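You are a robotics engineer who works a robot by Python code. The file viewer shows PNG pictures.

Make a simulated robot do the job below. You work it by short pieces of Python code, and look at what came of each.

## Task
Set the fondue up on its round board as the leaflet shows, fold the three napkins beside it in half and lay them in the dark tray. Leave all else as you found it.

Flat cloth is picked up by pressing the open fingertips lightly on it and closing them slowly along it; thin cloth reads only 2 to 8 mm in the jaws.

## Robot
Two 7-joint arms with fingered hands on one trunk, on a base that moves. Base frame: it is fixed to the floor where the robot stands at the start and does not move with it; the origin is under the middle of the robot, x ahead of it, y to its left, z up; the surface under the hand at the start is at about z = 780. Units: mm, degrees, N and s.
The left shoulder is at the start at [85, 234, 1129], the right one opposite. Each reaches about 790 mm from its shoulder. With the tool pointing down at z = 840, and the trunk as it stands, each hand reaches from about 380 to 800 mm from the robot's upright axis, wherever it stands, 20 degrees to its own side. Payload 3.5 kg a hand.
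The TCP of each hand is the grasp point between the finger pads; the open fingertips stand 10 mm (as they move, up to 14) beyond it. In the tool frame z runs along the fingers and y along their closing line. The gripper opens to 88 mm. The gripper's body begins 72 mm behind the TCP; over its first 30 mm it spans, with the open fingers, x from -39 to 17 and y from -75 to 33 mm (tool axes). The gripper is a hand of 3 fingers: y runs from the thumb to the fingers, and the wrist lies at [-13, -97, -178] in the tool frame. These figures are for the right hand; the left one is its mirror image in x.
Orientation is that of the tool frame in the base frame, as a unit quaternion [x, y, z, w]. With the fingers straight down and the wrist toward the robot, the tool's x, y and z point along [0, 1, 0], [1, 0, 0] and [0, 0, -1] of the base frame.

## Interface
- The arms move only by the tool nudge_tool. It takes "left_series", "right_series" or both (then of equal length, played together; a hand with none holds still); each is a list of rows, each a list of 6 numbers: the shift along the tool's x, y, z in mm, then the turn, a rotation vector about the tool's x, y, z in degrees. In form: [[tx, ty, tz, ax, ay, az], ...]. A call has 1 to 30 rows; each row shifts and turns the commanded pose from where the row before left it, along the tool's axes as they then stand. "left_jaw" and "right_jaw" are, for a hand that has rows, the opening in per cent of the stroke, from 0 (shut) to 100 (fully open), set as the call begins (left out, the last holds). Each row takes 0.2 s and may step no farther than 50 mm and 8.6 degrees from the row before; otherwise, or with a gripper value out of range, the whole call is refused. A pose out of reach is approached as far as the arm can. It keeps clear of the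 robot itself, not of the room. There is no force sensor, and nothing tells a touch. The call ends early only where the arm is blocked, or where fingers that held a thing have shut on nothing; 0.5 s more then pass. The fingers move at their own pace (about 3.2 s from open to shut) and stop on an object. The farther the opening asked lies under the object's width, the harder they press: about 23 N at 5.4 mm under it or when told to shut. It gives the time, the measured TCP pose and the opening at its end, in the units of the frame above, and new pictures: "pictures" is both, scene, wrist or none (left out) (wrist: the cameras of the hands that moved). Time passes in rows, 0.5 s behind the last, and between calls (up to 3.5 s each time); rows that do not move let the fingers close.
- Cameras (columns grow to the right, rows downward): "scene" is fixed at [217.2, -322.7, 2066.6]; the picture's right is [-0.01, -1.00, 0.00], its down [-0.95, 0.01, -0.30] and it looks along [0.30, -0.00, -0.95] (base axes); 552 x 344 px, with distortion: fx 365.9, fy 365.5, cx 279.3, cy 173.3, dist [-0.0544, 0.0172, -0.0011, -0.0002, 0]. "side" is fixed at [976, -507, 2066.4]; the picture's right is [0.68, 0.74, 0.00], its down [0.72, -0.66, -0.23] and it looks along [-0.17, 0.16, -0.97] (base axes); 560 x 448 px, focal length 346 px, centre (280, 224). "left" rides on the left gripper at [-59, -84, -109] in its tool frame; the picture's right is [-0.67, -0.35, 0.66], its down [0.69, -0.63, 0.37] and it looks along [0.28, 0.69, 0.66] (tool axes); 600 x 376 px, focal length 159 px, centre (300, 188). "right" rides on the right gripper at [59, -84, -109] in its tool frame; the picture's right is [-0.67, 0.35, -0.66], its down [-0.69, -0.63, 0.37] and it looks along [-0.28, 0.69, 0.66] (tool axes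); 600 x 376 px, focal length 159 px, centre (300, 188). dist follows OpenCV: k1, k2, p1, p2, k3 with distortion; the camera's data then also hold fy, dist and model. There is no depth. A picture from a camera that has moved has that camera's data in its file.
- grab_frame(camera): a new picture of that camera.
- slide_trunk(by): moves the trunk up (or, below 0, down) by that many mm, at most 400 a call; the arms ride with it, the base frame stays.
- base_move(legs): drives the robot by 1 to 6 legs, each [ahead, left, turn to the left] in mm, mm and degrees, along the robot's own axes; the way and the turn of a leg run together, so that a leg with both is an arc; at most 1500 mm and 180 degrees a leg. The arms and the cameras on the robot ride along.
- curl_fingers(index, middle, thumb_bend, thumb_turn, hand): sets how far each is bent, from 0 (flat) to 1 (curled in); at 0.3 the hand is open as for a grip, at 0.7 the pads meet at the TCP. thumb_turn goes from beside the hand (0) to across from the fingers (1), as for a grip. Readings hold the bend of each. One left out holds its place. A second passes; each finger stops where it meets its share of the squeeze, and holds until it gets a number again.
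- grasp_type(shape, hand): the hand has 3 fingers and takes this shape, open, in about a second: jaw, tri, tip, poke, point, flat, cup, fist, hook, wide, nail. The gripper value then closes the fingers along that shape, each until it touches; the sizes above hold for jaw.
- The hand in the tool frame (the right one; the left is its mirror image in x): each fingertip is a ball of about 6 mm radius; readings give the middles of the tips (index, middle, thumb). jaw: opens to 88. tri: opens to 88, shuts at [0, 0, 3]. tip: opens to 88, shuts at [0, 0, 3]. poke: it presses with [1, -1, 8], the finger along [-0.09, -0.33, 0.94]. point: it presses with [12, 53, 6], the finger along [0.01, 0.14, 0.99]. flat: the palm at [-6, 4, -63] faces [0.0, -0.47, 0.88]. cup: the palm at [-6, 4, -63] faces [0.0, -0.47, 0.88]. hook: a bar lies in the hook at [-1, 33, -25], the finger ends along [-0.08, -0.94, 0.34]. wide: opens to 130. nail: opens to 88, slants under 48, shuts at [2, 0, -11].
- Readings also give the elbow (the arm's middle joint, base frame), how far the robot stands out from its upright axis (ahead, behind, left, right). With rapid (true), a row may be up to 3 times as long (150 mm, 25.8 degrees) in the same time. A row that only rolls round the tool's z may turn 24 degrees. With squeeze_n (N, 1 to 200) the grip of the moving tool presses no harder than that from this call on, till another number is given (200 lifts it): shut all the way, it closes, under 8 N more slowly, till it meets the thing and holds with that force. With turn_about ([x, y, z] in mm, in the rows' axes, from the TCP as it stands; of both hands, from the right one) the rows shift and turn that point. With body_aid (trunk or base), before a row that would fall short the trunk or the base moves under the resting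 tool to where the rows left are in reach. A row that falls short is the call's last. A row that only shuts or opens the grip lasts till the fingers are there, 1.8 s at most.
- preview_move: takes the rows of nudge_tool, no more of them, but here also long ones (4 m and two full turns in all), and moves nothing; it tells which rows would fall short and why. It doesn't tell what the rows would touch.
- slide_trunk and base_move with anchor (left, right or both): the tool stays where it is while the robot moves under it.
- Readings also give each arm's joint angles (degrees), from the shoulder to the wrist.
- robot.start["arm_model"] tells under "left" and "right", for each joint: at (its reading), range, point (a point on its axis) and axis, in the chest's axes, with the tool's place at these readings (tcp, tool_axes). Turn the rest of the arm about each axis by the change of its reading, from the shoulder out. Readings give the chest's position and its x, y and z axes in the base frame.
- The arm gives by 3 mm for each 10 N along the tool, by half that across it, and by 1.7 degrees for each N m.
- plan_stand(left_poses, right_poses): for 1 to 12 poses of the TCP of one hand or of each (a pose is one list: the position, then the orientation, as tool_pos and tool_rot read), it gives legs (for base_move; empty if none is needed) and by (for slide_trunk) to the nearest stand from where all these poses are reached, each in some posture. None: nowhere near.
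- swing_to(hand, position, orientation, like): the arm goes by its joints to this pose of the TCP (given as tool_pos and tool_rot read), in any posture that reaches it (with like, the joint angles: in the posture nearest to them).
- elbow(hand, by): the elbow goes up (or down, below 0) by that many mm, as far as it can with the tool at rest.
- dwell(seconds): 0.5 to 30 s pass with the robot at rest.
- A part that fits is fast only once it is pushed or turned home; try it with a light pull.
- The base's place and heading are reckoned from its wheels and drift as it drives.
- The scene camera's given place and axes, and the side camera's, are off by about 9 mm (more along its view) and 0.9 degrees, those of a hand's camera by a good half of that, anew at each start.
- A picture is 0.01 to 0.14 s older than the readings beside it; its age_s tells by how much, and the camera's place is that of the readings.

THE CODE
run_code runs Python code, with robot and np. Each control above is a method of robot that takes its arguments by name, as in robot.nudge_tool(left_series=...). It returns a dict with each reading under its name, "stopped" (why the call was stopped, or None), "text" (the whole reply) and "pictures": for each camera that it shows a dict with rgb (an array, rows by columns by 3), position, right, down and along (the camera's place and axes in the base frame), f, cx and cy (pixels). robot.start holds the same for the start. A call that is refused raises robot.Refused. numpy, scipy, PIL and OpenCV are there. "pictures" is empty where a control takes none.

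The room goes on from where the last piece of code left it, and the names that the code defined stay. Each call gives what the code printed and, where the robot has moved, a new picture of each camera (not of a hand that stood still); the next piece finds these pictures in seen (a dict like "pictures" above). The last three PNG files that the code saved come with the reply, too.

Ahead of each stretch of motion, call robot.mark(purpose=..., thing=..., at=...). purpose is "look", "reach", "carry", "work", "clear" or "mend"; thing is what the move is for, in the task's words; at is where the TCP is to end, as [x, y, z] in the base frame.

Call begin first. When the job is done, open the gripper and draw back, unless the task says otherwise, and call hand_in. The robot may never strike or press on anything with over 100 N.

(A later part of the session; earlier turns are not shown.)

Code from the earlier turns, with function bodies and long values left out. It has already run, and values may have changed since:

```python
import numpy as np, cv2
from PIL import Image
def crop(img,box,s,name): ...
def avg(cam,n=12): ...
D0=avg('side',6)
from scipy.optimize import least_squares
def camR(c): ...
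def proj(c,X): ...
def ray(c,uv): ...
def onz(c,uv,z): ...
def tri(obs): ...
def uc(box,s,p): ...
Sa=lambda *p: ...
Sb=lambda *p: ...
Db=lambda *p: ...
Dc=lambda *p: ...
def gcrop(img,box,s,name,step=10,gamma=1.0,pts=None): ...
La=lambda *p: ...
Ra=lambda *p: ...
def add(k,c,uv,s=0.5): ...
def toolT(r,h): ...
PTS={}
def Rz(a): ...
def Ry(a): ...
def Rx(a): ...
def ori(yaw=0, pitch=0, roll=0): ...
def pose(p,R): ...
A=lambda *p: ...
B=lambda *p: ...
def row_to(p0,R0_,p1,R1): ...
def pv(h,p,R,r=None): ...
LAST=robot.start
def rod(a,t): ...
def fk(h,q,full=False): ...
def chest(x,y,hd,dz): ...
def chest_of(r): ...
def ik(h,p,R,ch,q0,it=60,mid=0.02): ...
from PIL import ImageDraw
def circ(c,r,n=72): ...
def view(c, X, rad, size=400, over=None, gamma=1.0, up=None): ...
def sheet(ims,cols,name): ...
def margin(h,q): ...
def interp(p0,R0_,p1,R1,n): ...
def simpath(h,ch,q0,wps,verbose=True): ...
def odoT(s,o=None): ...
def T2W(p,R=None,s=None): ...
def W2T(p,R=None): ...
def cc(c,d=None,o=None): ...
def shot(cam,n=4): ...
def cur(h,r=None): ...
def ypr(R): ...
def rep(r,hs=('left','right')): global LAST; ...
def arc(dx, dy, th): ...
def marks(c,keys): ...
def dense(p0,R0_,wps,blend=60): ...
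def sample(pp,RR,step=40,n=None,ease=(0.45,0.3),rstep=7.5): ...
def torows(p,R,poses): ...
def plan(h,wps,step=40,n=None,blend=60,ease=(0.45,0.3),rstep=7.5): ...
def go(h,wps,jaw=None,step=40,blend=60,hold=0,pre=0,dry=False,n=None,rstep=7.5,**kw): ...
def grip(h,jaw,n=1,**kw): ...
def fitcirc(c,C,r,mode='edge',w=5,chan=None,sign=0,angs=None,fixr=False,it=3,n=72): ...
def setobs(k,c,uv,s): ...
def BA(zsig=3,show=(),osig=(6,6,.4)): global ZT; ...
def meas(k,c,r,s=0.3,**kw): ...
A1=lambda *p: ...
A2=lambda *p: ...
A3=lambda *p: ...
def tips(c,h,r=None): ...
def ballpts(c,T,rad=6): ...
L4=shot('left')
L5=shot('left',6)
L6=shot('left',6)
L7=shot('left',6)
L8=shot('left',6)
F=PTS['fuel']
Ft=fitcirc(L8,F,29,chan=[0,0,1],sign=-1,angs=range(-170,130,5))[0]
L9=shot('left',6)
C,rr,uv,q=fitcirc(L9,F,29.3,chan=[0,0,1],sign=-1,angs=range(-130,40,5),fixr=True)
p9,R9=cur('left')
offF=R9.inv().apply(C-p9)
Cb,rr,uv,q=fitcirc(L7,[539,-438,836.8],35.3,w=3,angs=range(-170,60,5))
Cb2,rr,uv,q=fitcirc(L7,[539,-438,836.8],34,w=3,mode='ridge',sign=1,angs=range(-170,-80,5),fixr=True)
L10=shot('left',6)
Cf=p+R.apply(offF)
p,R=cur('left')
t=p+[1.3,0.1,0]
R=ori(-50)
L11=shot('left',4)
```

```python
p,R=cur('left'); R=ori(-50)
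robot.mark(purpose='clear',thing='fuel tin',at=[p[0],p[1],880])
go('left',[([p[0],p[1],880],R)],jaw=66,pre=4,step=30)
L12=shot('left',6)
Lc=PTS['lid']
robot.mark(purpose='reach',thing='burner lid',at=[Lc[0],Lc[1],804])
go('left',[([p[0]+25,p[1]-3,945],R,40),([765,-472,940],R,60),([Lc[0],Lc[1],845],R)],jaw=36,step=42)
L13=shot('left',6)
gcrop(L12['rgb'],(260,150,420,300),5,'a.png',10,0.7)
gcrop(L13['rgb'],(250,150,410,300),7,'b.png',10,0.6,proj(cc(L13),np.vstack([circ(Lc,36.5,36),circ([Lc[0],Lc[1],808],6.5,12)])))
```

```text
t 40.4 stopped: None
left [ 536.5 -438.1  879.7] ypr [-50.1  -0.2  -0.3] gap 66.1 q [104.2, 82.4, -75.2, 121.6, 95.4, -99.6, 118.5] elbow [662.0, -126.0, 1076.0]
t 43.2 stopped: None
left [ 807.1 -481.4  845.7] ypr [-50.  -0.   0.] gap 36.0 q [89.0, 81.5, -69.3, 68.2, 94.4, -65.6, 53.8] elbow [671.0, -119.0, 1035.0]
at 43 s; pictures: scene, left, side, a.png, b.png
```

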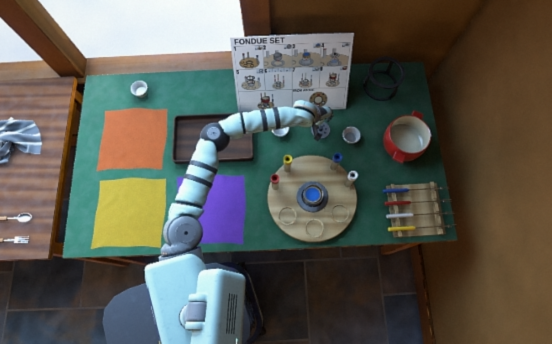

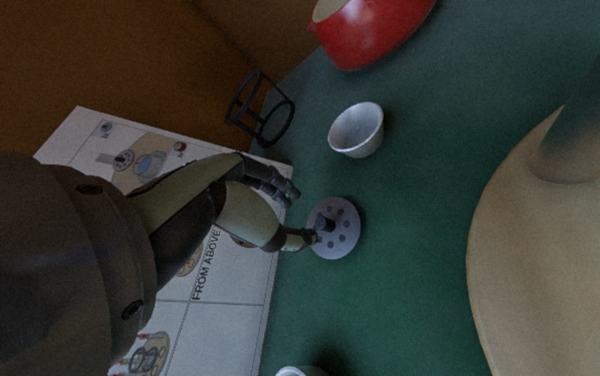

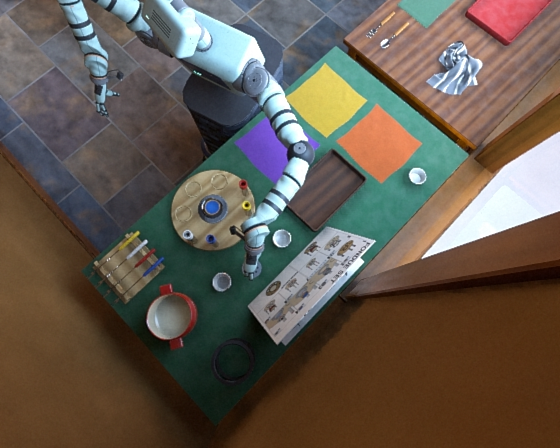

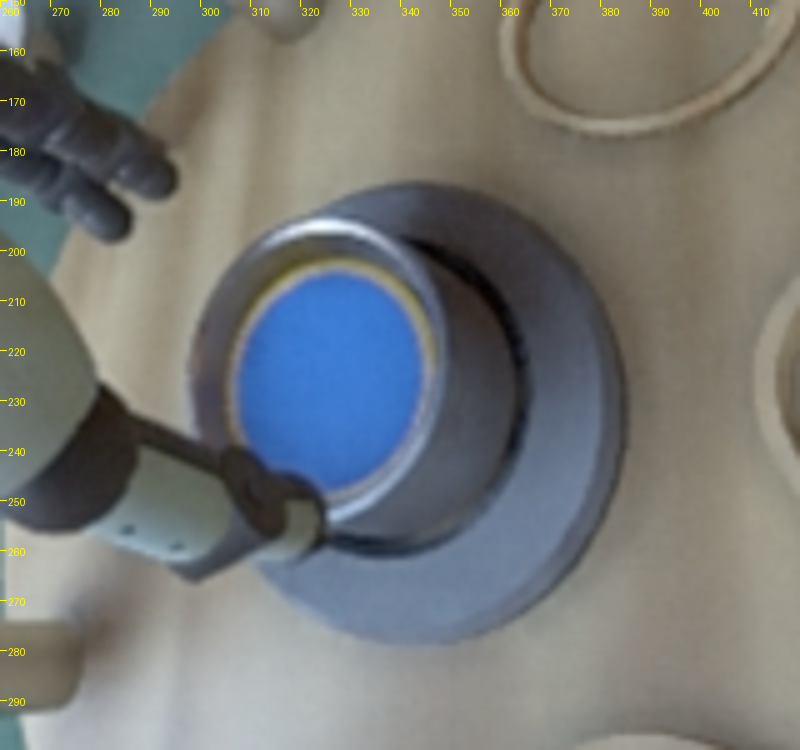

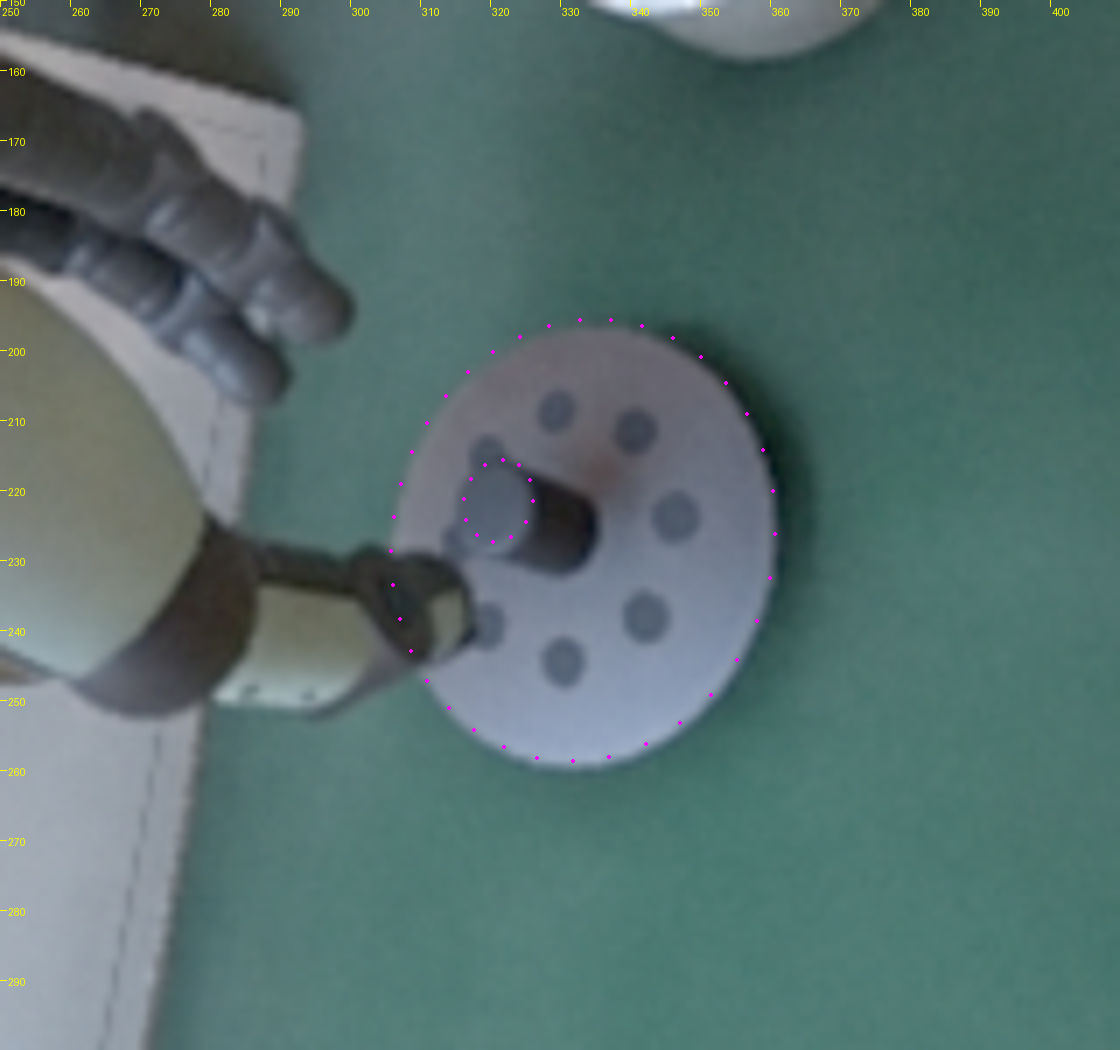

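```python
C,rr=meas('lid',L13,36.5,angs=range(-180,100,5),w=3)
meas('bowl3',L13,33.5,chan=[1,1,1],sign=-1,w=4)
R=ori(-50); t=C-R.apply([1.5,0.5,0])
go('left',[([t[0],t[1],822],R,8),([t[0],t[1],802.5],R)],step=20)
grip('left',0,squeeze_n=15)
L14=shot('left',6)
C2,rr,uv,q=fitcirc(L14,C,36.6,angs=range(-180,-20,5),w=4,fixr=True); print(C,C2,q)
gcrop(L14['rgb'],(240,150,400,300),7,'a.png',10,0.6,proj(cc(L14),np.vstack([circ(C2,36.6,36),ballpts(L14,tips(L14,'left'),5)])))
```

```text
lid left [ 806.1 -480.8  789.6] r 36.1 (56, 0.11)
bowl3 left [ 773.7 -593.6  813.5] r 33.5 (72, 0.12)
t 44.6 stopped: None
left [ 805.  -481.3  802.3] ypr [-50.    0.    0.1] gap 36.0 q [84.5, 80.0, -69.9, 68.7, 90.2, -59.9, 55.1] elbow [671.0, -120.0, 1018.0]
t 46.5 stopped: None
left [ 804.9 -481.3  802.4] ypr [-50.  -0.   0.] gap 7.2 q [84.5, 80.0, -69.9, 68.7, 90.2, -59.9, 55.1] elbow [671.0, -120.0, 1018.0]
[[-6.0, 5.7, 3.1], [10.4, 10.1, 3.0], [0.4, -11.4, 1.7]]
[ 806.08567425 -480.77826794  789.55119561] [ 808.13597802 -477.59511458  789.55119561] (32, 0.25)
at 47 s; pictures: scene, left, side, a.png
```

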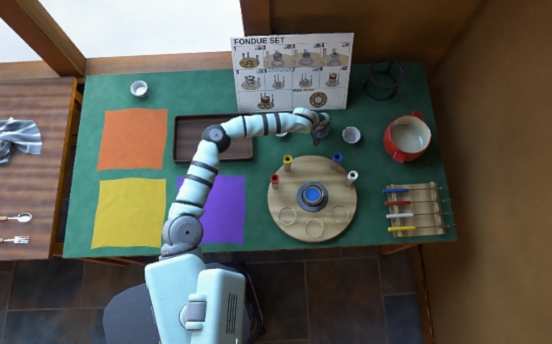

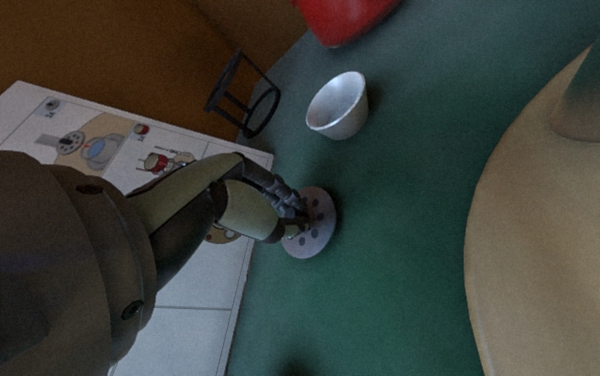

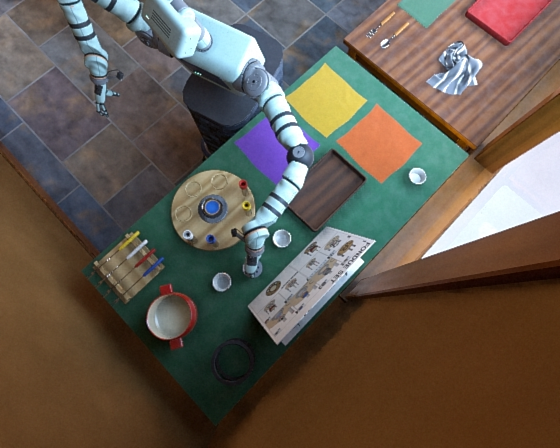

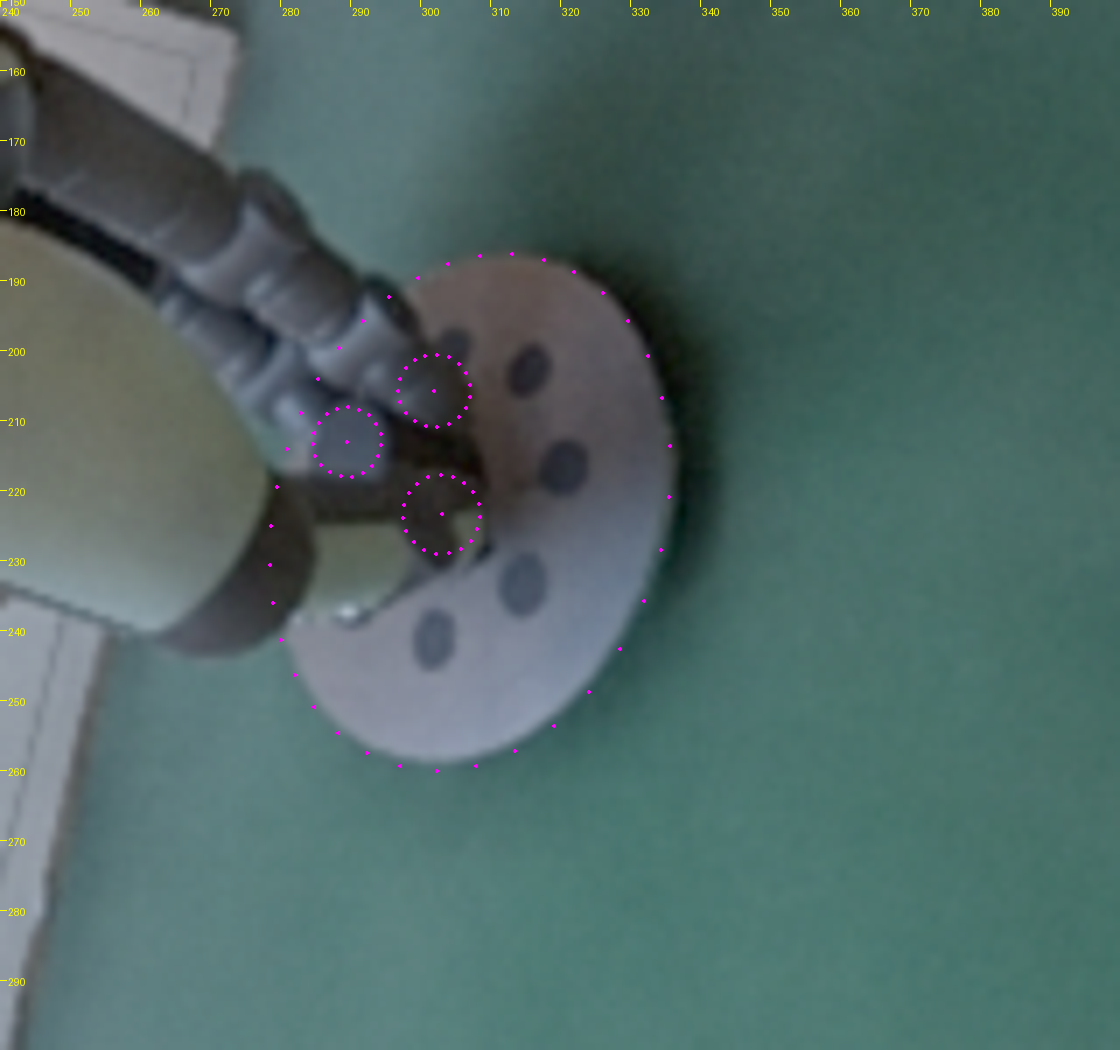

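```python
p14,R14=cur('left'); offL=R14.inv().apply(C2-p14); print(offL)
CUP=fitcirc(L12,[538.4,-435.8,836.8],35.2,w=2.5,angs=range(-170,60,5))[0]; print(CUP)
R=ori(-50); t=np.array([538.4,-436,0])-R.apply(offL)
robot.mark(purpose='carry',thing='burner lid',at=[t[0],t[1],853])
go('left',[([p14[0]-3,p14[1]+2,880],R,40),([735,-458,950],R,50),([t[0]+15,t[1],945],R,50),([t[0],t[1],872],R)],step=36)
L15=shot('left',6)
p,R=cur('left'); Cl=p+R.apply(offL); print(Cl,fitcirc(L15,Cl,36.6,angs=range(-180,-20,5),w=3,fixr=True), LAST['left_fingertips'])
gcrop(L15['rgb'],(240,150,400,300),7,'a.png',10,0.6,proj(cc(L15),np.vstack([circ(Cl,36.6,36),circ(CUP,35.2)])))
```

```text
[ 4.89761764 -0.73192322 12.84880439]
[ 538.26954219 -435.91324835  836.8       ]
t 48.9 stopped: stopped in row 10 (left hand): the held thing left the tool; the commanded pose is now the measured one
left [ 596.4 -444.2  945.3] ypr [-49.9   0.4   0.4] gap 0.0 q [109.4, 88.1, -72.9, 111.8, 102.8, -99.0, 102.6] elbow [665.0, -98.0, 1095.0]
[ 599.80184461 -440.48646694  932.47711314] (array([ 598.43878526, -440.81317378,  932.47711314]), 36.6, array([304.51486569, 219.75289737]), (32, 0.9)) [[-5.9, 1.0, 3.2], [8.9, 4.0, 2.0], [1.5, -1.9, 0.9]]
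at 49 s; pictures: scene, left, side, a.png
```

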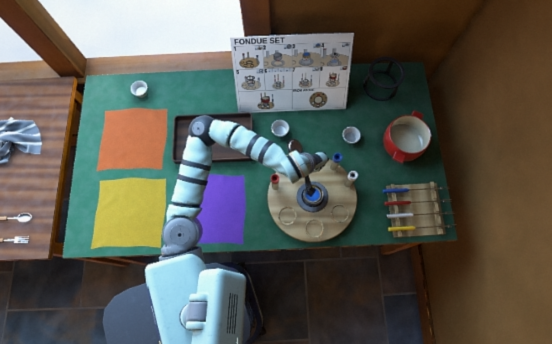

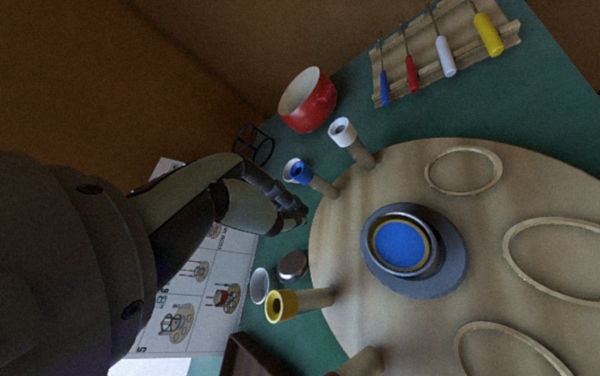

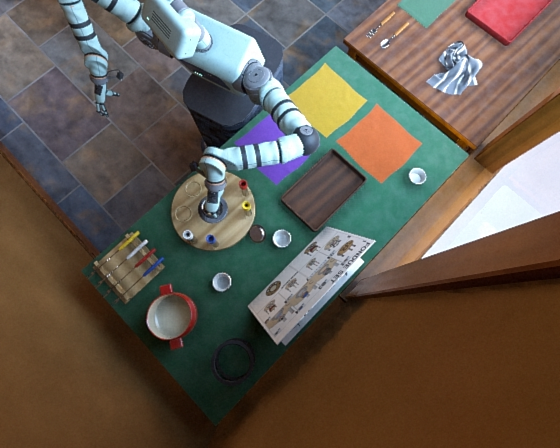

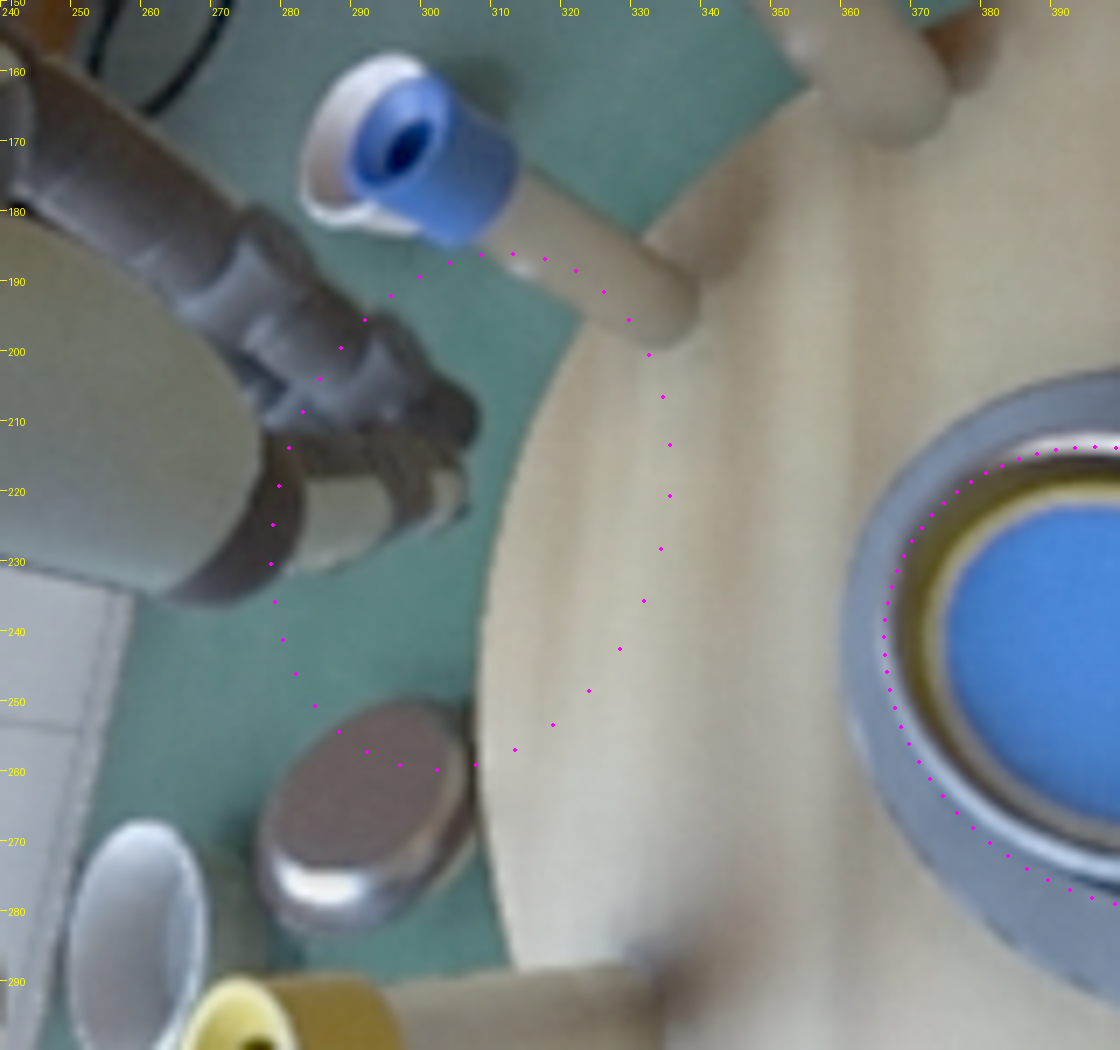

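```python
L15=shot('left',12);S2=shot('scene',12);D2=shot('side',12)
X,e=tri([(cc(L15),np.array([292,265.])),(cc(D2),np.array([257,233.5]))]); print(X,e)
ims=[view(c,X,70,600,None,0.7)[0] for c in (L15,S2,D2)]+[view(L14,[806,-480,790],70,600,None,0.6)[0]]
sheet(ims,2,'a.png')
for k in('bowl2','bowl3'): print(k,PTS[k],fitcirc(D2,PTS[k],34,chan=[1,0,1],sign=-1),fitcirc(D0,PTS[k],34,chan=[1,0,1],sign=-1)[0])
print(fitcirc(D2,PTS['ring'],56,w=4),fitcirc(D0,PTS['ring'],56,w=4))
sheet([view(L15,[960,-370,900],260,1100,None,0.7)[0]],1,'b.png')
```

```text
[ 724.92056565 -380.54182085  806.03681014] [[0.1, -0.5], [0.1, -0.2]]
bowl2 [ 804.18826961 -325.95239505  813.57115731] (array([ 803.69814335, -326.37966017,  813.57115731]), np.float64(34.144649789381724), array([282.0691986 , 238.36033267]), (72, 0.22)) [ 803.68867846 -326.33853391  813.57115731]
bowl3 [ 772.86596306 -593.5151221   813.54604295] (array([ 772.62554167, -594.0031288 ,  813.54604295]), np.float64(33.662208951761365), array([221.9987827 , 281.90062565]), (72, 0.26)) [ 772.62827936 -593.99450969  813.54604295]
(array([ 538.66739542, -439.51189132,  804.60558645]), np.float64(56.79717496949912), array([212.89828575, 208.81489917]), (71, 0.39)) (array([ 539.42953868, -438.03584891,  804.60558645]), np.float64(55.32425504370355), array([213.32318683, 208.70196445]), (72, 0.41))
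at 49 s; pictures: a.png, b.png
```

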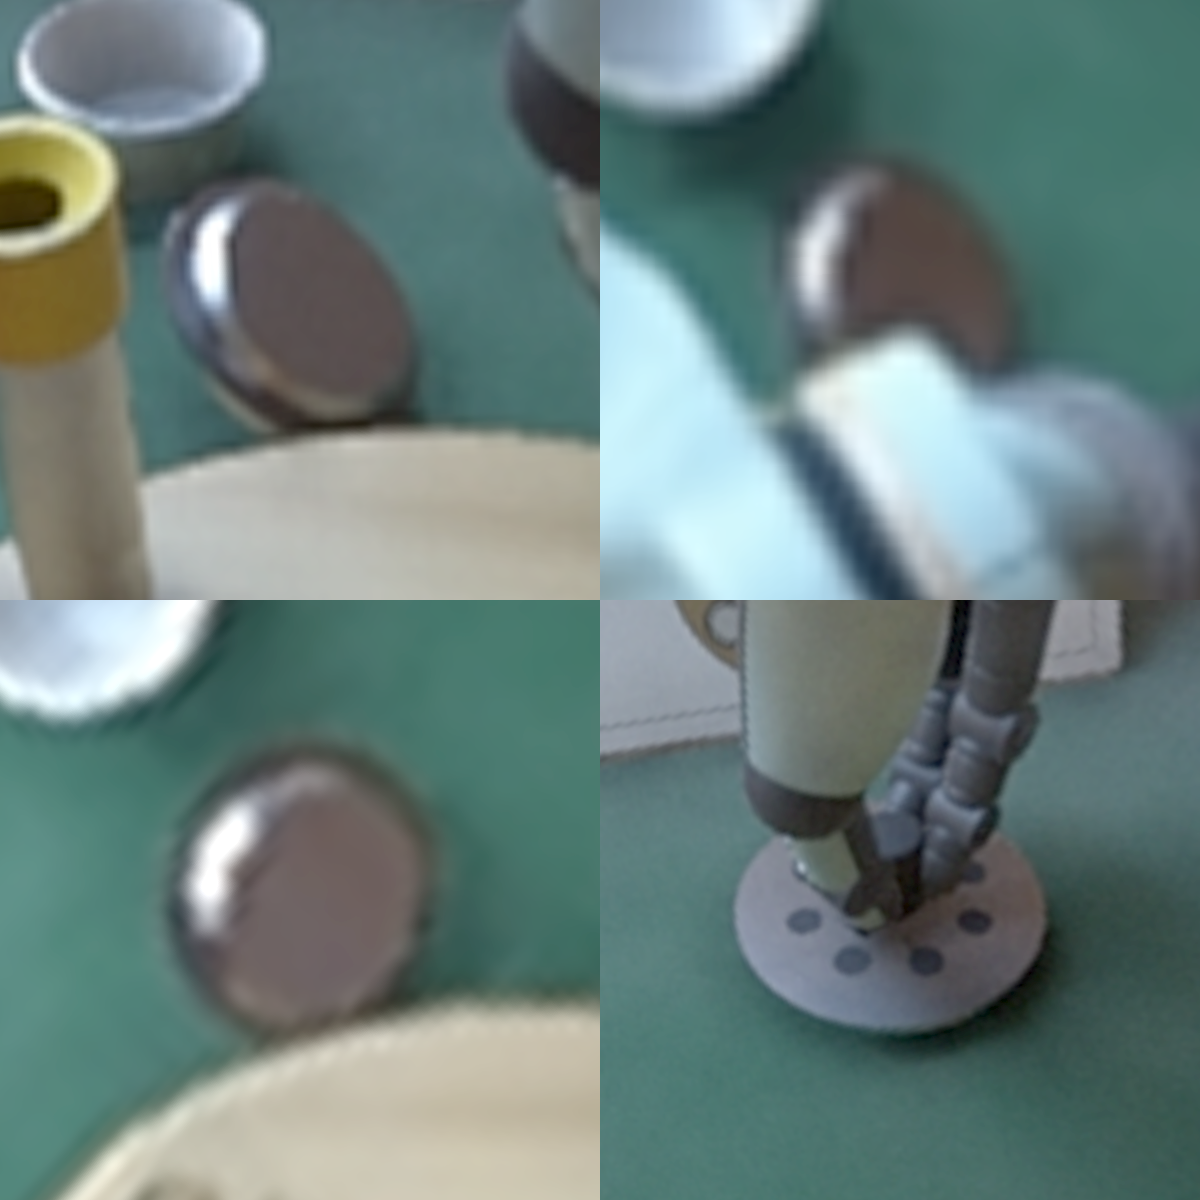

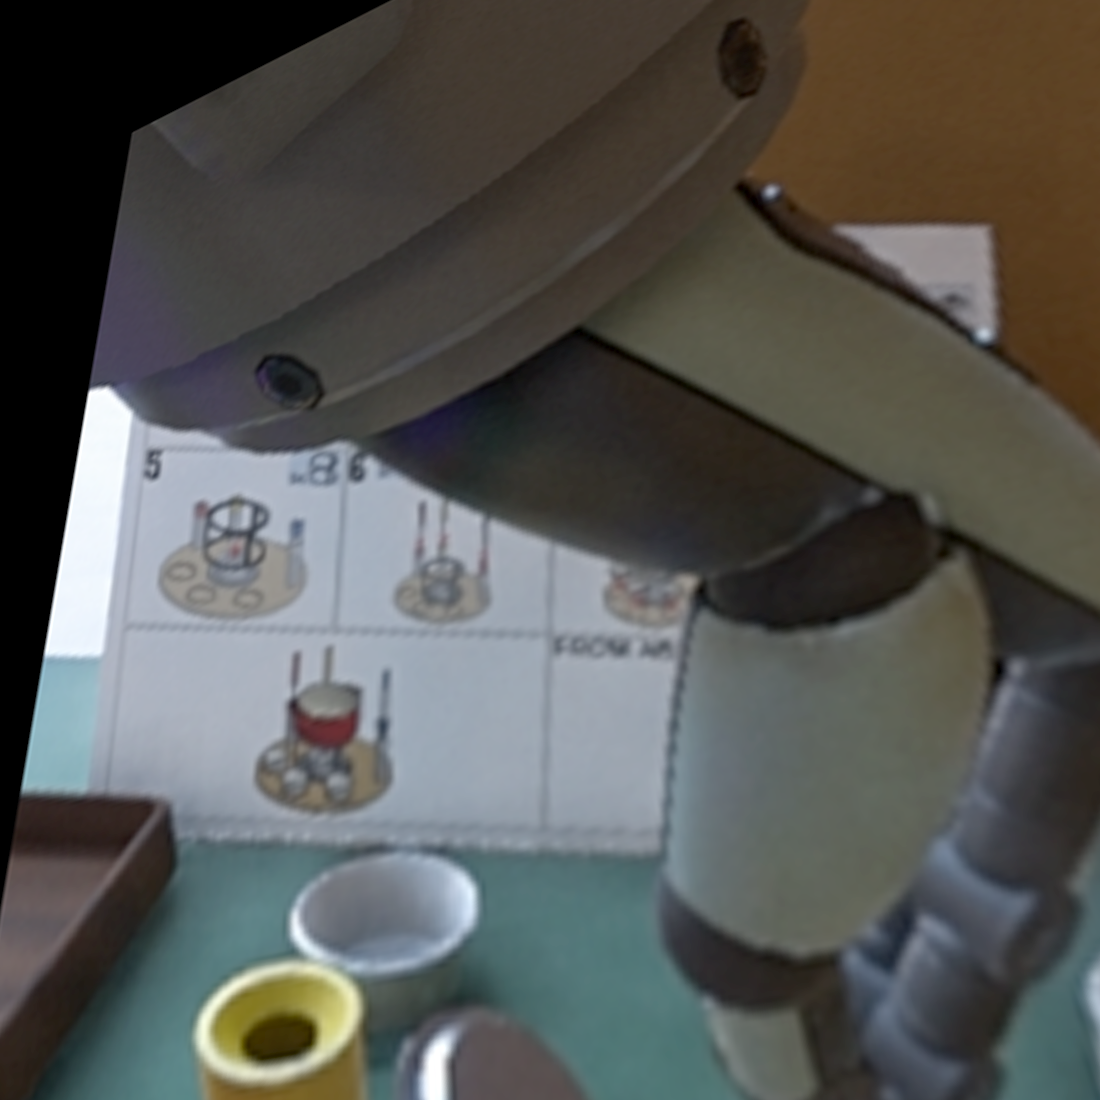

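```python
def circ3(C,n,r,m=48):
    n=np.array(n,float)/np.linalg.norm(n); u=np.cross(n,[0,0,1.]) if abs(n[2])<0.999 else np.array([1.,0,0]); u/=np.linalg.norm(u); v=np.cross(n,u)
    a=np.linspace(0,2*np.pi,m,endpoint=False); return np.array(C)+r*(np.outer(np.cos(a),u)+np.outer(np.sin(a),v))
def lidpose(x,y,az,al):
    a,b=np.radians(az),np.radians(al); up=np.array([np.cos(a)*np.cos(b),np.sin(a)*np.cos(b),np.sin(b)]); n=np.array([-np.cos(a)*np.sin(b),-np.sin(a)*np.sin(b),np.cos(b)])
    return np.array([x,y,780+36.3*np.sin(b)]),up,n
vs=[view(c,X,70,600)[1] for c in (L15,S2,D2)]
face={0:[(237,262),(243,215),(268,193),(310,205),(360,245),(398,300),(408,345),(392,385),(350,397),(300,378),(255,325)],
      2:[(232,330),(240,265),(270,215),(315,188),(370,200),(410,245),(412,300),(380,370),(325,415),(265,410)]}
flange={0:[(163,260),(170,215),(205,183),(175,320),(205,380),(255,420)],2:[(168,300),(180,235),(225,178),(300,145),(380,160),(428,220),(435,290),(185,370),(230,425)]}
def dist2(P2,pts): 
    return np.array([np.min(np.linalg.norm(P2-p,axis=1)) for p in pts])
def f(x):
    C,up,n=lidpose(*x[:4]); r=[]
    for i in face: r+=list(dist2(proj(vs[i],circ3(C+10*n,n,x[4],720)),face[i]))
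    r+=list(dist2(proj(vs[0],circ3(C+0.5*n,n,36.3,720)),flange[0]))+list(dist2(proj(vs[2],circ3(C+2*n,n,36.3,720)),flange[2]))
    return np.array(r)
s=least_squares(f,[728,-376,55,33,27],diff_step=1e-3,loss='soft_l1',f_scale=4); print(s.x,np.abs(s.fun).mean()); LP=s.x
C,up,n=lidpose(*LP[:4])
ov=[circ3(C+10*n,n,LP[4]),circ3(C,n,36.3),circ3(C-19*n,n,7.7,12)]
sheet([view(c,X,70,600,ov,0.7)[0] for c in (L15,D2)],2,'a.png')
print(C,up,n,C+24*up+5*n)
```

```text
[ 725.58901139 -379.71222295   86.01810536   36.39777482   25.90454945] 4.195793950970076
[ 725.58901139 -379.71222295  801.53997085] [0.05589443 0.80297381 0.59338763] [-0.04120557 -0.59195521  0.80491684] [ 726.72444973 -363.40062761  819.80585811]
at 49 s; pictures: a.png
```

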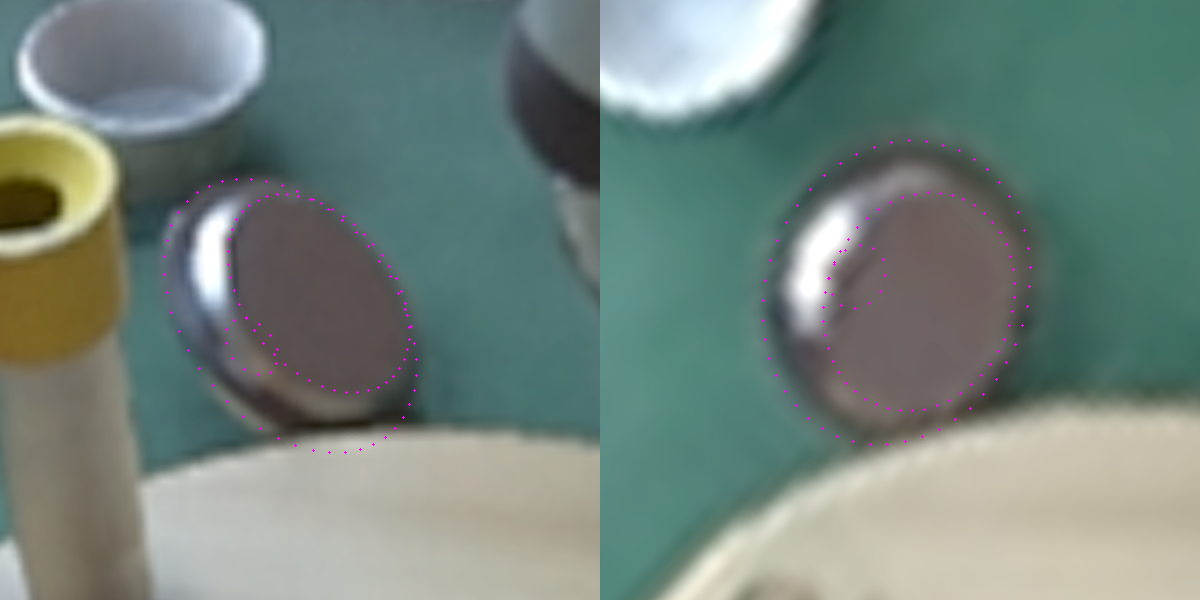

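```python
PIN=C+18*up+5*n; print(PIN)
def pvpath(h,wps):
    p,R=cur(h); pp,RR=dense(p,R,wps,40); poses=sample(pp,RR,45,30); 
    return robot.preview_move(**{h+'_series':torows(p,R,poses)})['text'].split('\n')[0]
R1=ori(86,-45); z1=R1.apply([0,0,1]); g1=PIN-3*z1
o1=[([715,-340,930],ori(40,-20)),(g1-45*z1,R1),(g1,R1),(g1+[0,0,80],R1),([790,-440,900],ori(10,0)),([800,-455,825],ori(-65,45))]
R2=ori(-94,42); z2=R2.apply([0,0,1]); g2=PIN-3*z2
o2=[([725,-370,935],ori(-80,20)),(g2-45*z2,R2),(g2,R2),(g2+[0,0,70],R2),([745,-200,890],ori(-50,-10)),([745,-130,820],ori(-10,-58))]
for o in(o1,o2):
    print(pvpath('left',o[:3])); print(pvpath('left',o))
    simpath('left',chest_of(LAST),LAST['left_joint angles'],[(str(i),w[0],w[1]) for i,w in enumerate(o)])
```

```text
[ 726.38908318 -368.21847047  816.24553235]
left hand would fall short: row 22, 23, 24, 25, 26, 27 (row 22: joint 3, 7 at its end (1 is at the shoulder); short by 4.0 mm and 3.0 degrees; another posture of the arm reaches the last pose; with body_aid the robot looks for a place from which the rows are in reach)
left hand would fall short: row 11, 12, 13, 14, 15, 16 (row 11: joint 3, 7 at its end (1 is at the shoulder); short by 15.0 mm and 10.0 degrees; another posture of the arm reaches the last pose; with body_aid the robot looks for a place from which the rows are in reach)
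  0 err 0.1 [ 148.   92. -130.   90.  141. -116.  168.] elbow [ 651.  -65. 1148.] minz 1096 wr [ 684. -350. 1130.]
  1 err 44.0 [ 149.  103. -145.   90.  143.  -79.  170.] elbow [ 667.  -12. 1111.] minz 1111 wr [ 765. -272. 1041.]
  2 err 42.4 [ 139.   93. -145.   88.  144.  -65.  170.] elbow [ 662.  -61. 1123.] minz 1113 wr [ 750. -308. 1005.]
  3 err 44.7 [ 149.   94. -145.   82.  152.  -82.  170.] elbow [ 657.  -52. 1138.] minz 1124 wr [ 765. -312. 1081.]
  4 err 26.6 [ 122.   75. -110.   68.  111. -103.  131.] elbow [ 638. -164. 1109.] minz 1109 wr [ 692. -444. 1078.]
  5 err 0.0 [ 71.  96. -80.  95. -29. -36. 153.] elbow [ 685.  -32. 1032.] minz 1032 wr [ 729. -274.  882.]
every row is in reach
every row is in reach
  0 err 0.0 [ 86. 120. -73. 111. 108. -27.  16.] elbow [ 652.   60. 1109.] minz 1089 wr [ 711. -218. 1069.]
  1 err 56.9 [ 152.  139. -145.  108.  161.  -22.  -73.] elbow [637. 121. 989.] minz 989 wr [ 745. -140.  940.]
  2 err 50.6 [ 145.  128. -145.  110.  162.  -10.  -75.] elbow [ 654.   94. 1033.] minz 994 wr [ 726. -170.  945.]
  3 err 45.8 [ 154.  132. -145.  107.  160.  -19.  -68.] elbow [ 652.   97. 1011.] minz 1011 wr [ 744. -172.  970.]
  4 err 0.1 [ 54. 140. -59. 116. 126. -44.  35.] elbow [ 584.   89. 1193.] minz 1032 wr [ 713. -142. 1082.]
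  5 err 0.0 [  81.  118.  -92.   85.  160. -100.   68.] elbow [ 657.   57. 1099.] minz 1099 wr [ 845. -135.  996.]
at 49 s; pictures: scene, side
```

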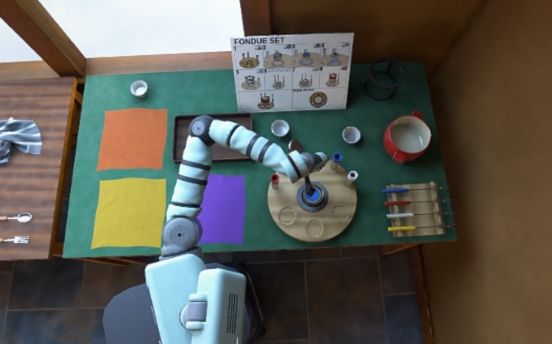

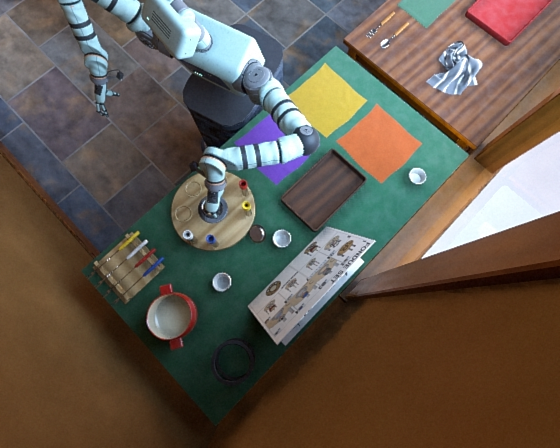

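```python
robot.mark(purpose='mend',thing='burner lid',at=list(map(float,g2)))
go('left',[([715,-385,945],ori(-75,15),50),(g2-55*z2,R2)],jaw=30,step=36)
L16=shot('left',8)
ov=np.vstack([circ3(C,n,36.3),circ3(C-19*n,n,7.7,12),circ3(C,n,7.7,12),PIN[None]])
gcrop(L16['rgb'],(240,150,400,300),7,'a.png',10,0.6,proj(cc(L16),ov))
```

```text
t 52.1 stopped: stopped in row 9 (left hand): the arm was blocked; the commanded pose is now the measured one
left [ 728.2 -349.8  897.8] ypr [-86.   31.9  -0.9] gap 29.3 q [6.6, 64.1, 36.8, 110.7, 97.5, -58.7, 6.1] elbow [647.0, 74.0, 873.0]
at 52 s; pictures: scene, right, left, side, a.png
```

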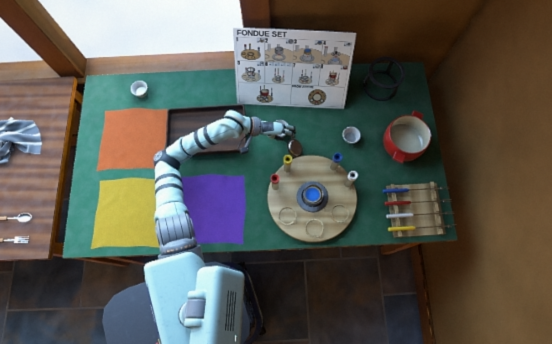

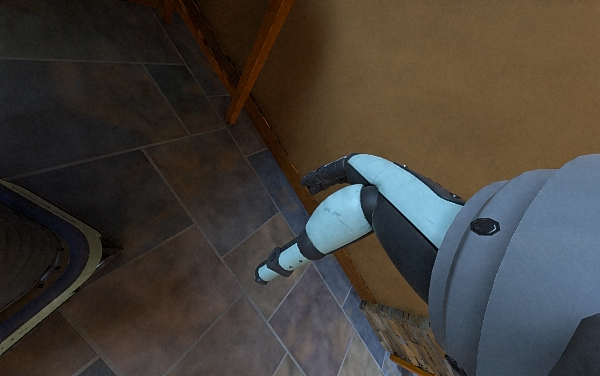

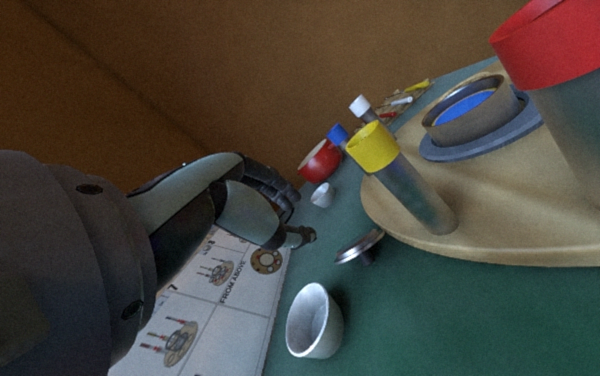

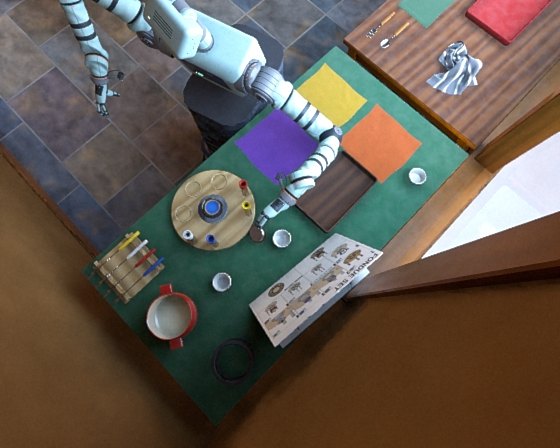

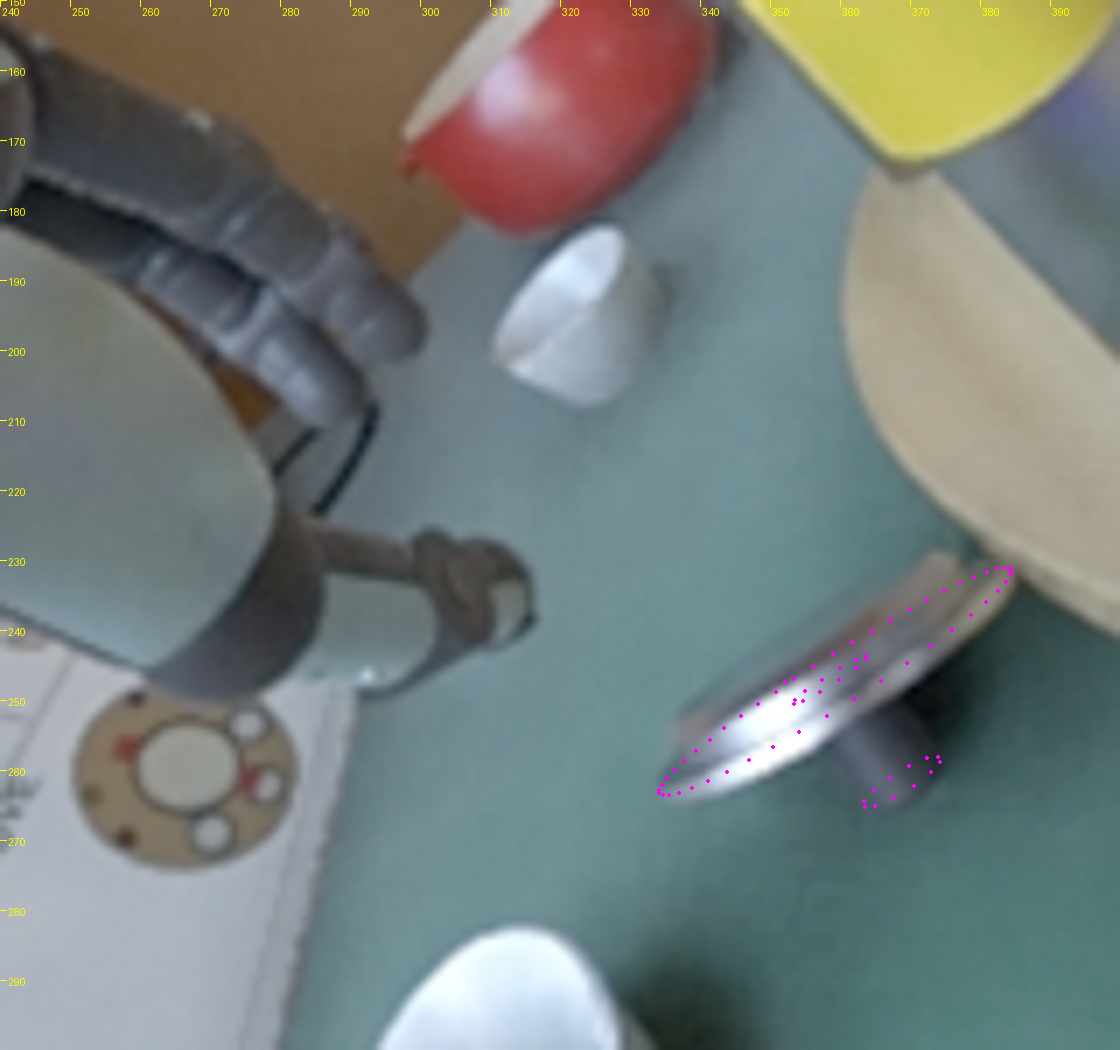

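```python
print(LAST['text'])
S3=shot('scene',8);D3=shot('side',8)
def ortho(c,box,z,s=2,gamma=1.0,pts=None,grid=50):
    x0,x1,y0,y1=box; W=int((y1-y0)*s);H=int((x1-x0)*s)
    u,v=np.meshgrid(np.arange(W)+.5,np.arange(H)+.5); P=np.c_[(x1-v/s).ravel(),(y1-u/s).ravel(),np.full(W*H,float(z))]
    cam=cc(c); uv=proj(cam,P); uv[(P-cam['position'])@cam['along']<1]=-100
    uv=uv.reshape(H,W,2).astype(np.float32)-.5; im=cv2.remap(c['rgb'],uv[...,0],uv[...,1],cv2.INTER_CUBIC)
    if gamma!=1: im=(255*(im/255.)**gamma).astype(np.uint8)
    im=Image.fromarray(im); d=ImageDraw.Draw(im)
    if grid:
        for x in range(int(np.ceil(x0/grid)*grid),int(x1),grid):
            d.text((2,(x1-x)*s-4),str(x),fill=(255,255,0))
            for y in range(int(np.ceil(y0/grid)*grid),int(y1),grid): d.ellipse([(y1-y)*s-1,(x1-x)*s-1,(y1-y)*s+1,(x1-x)*s+1],fill=(255,255,0))
        for y in range(int(np.ceil(y0/grid)*grid),int(y1),grid): d.text(((y1-y)*s-8,2),str(y),fill=(255,255,0))
    if pts is not None:
        for p in pts: d.ellipse([(y1-p[1])*s-1.5,(x1-p[0])*s-1.5,(y1-p[1])*s+1.5,(x1-p[0])*s+1.5],fill=(255,0,255))
    return im
bx=(560,1120,-700,420)
sheet([ortho(D0,bx,795,1.2,0.7),ortho(D3,bx,795,1.2,0.7)],1,'a.png')
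sheet([ortho(S2,bx,795,1.2,0.7),ortho(S3,bx,795,1.2,0.7)],1,'b.png')
```

```text
time: 52.1
left_tool_pos: [727.3, -349.0, 897.8]
left_tool_rot: [0.961, 0.03, 0.002, 0.275]
left_finger_gap: 29.3
left_shape: jaw
left_bend: [0.56, 0.57, 0.58, 1.0]
left_fingertips: [[-4.9, 21.4, 3.3], [8.9, 21.5, 3.0], [0.4, -22.6, 3.1]]
left_joint angles: [6.6, 64.1, 36.8, 110.7, 97.5, -58.7, 6.1]
left_elbow: [647.0, 74.0, 873.0]
right_tool_pos: [-100.2, -449.4, 780.8]
right_tool_rot: [0.984, 0.159, -0.011, -0.073]
right_finger_gap: 87.6
right_shape: jaw
right_bend: [0.3, 0.3, 0.3, 0.97]
right_fingertips: [[4.8, 48.3, 2.0], [-8.8, 50.0, 3.0], [0.3, -49.6, 1.4]]
right_joint angles: [10.4, 146.7, -31.2, 144.2, 21.5, -17.0, 125.7]
right_elbow: [-220.0, -284.0, 1228.0]
left joints allow a turn about the tool's z of: [250.0, -100.0]
trunk travel left (down, up): [-98.0, 356.0]
robot x, y, heading: [121.9, 16.7, -71.8]
stands out: [580.0, 250.0, 600.0, 480.0]
chest position: [145.0, -47.1, 1006.7]
chest axes: [[0.2958, -0.8964, -0.3302], [0.9492, 0.3145, -0.0033], [0.1068, -0.3124, 0.9439]]
stopped in row 9 (left hand): the arm was blocked; the commanded pose is now the measured one
at 52 s; pictures: a.png, b.png
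```

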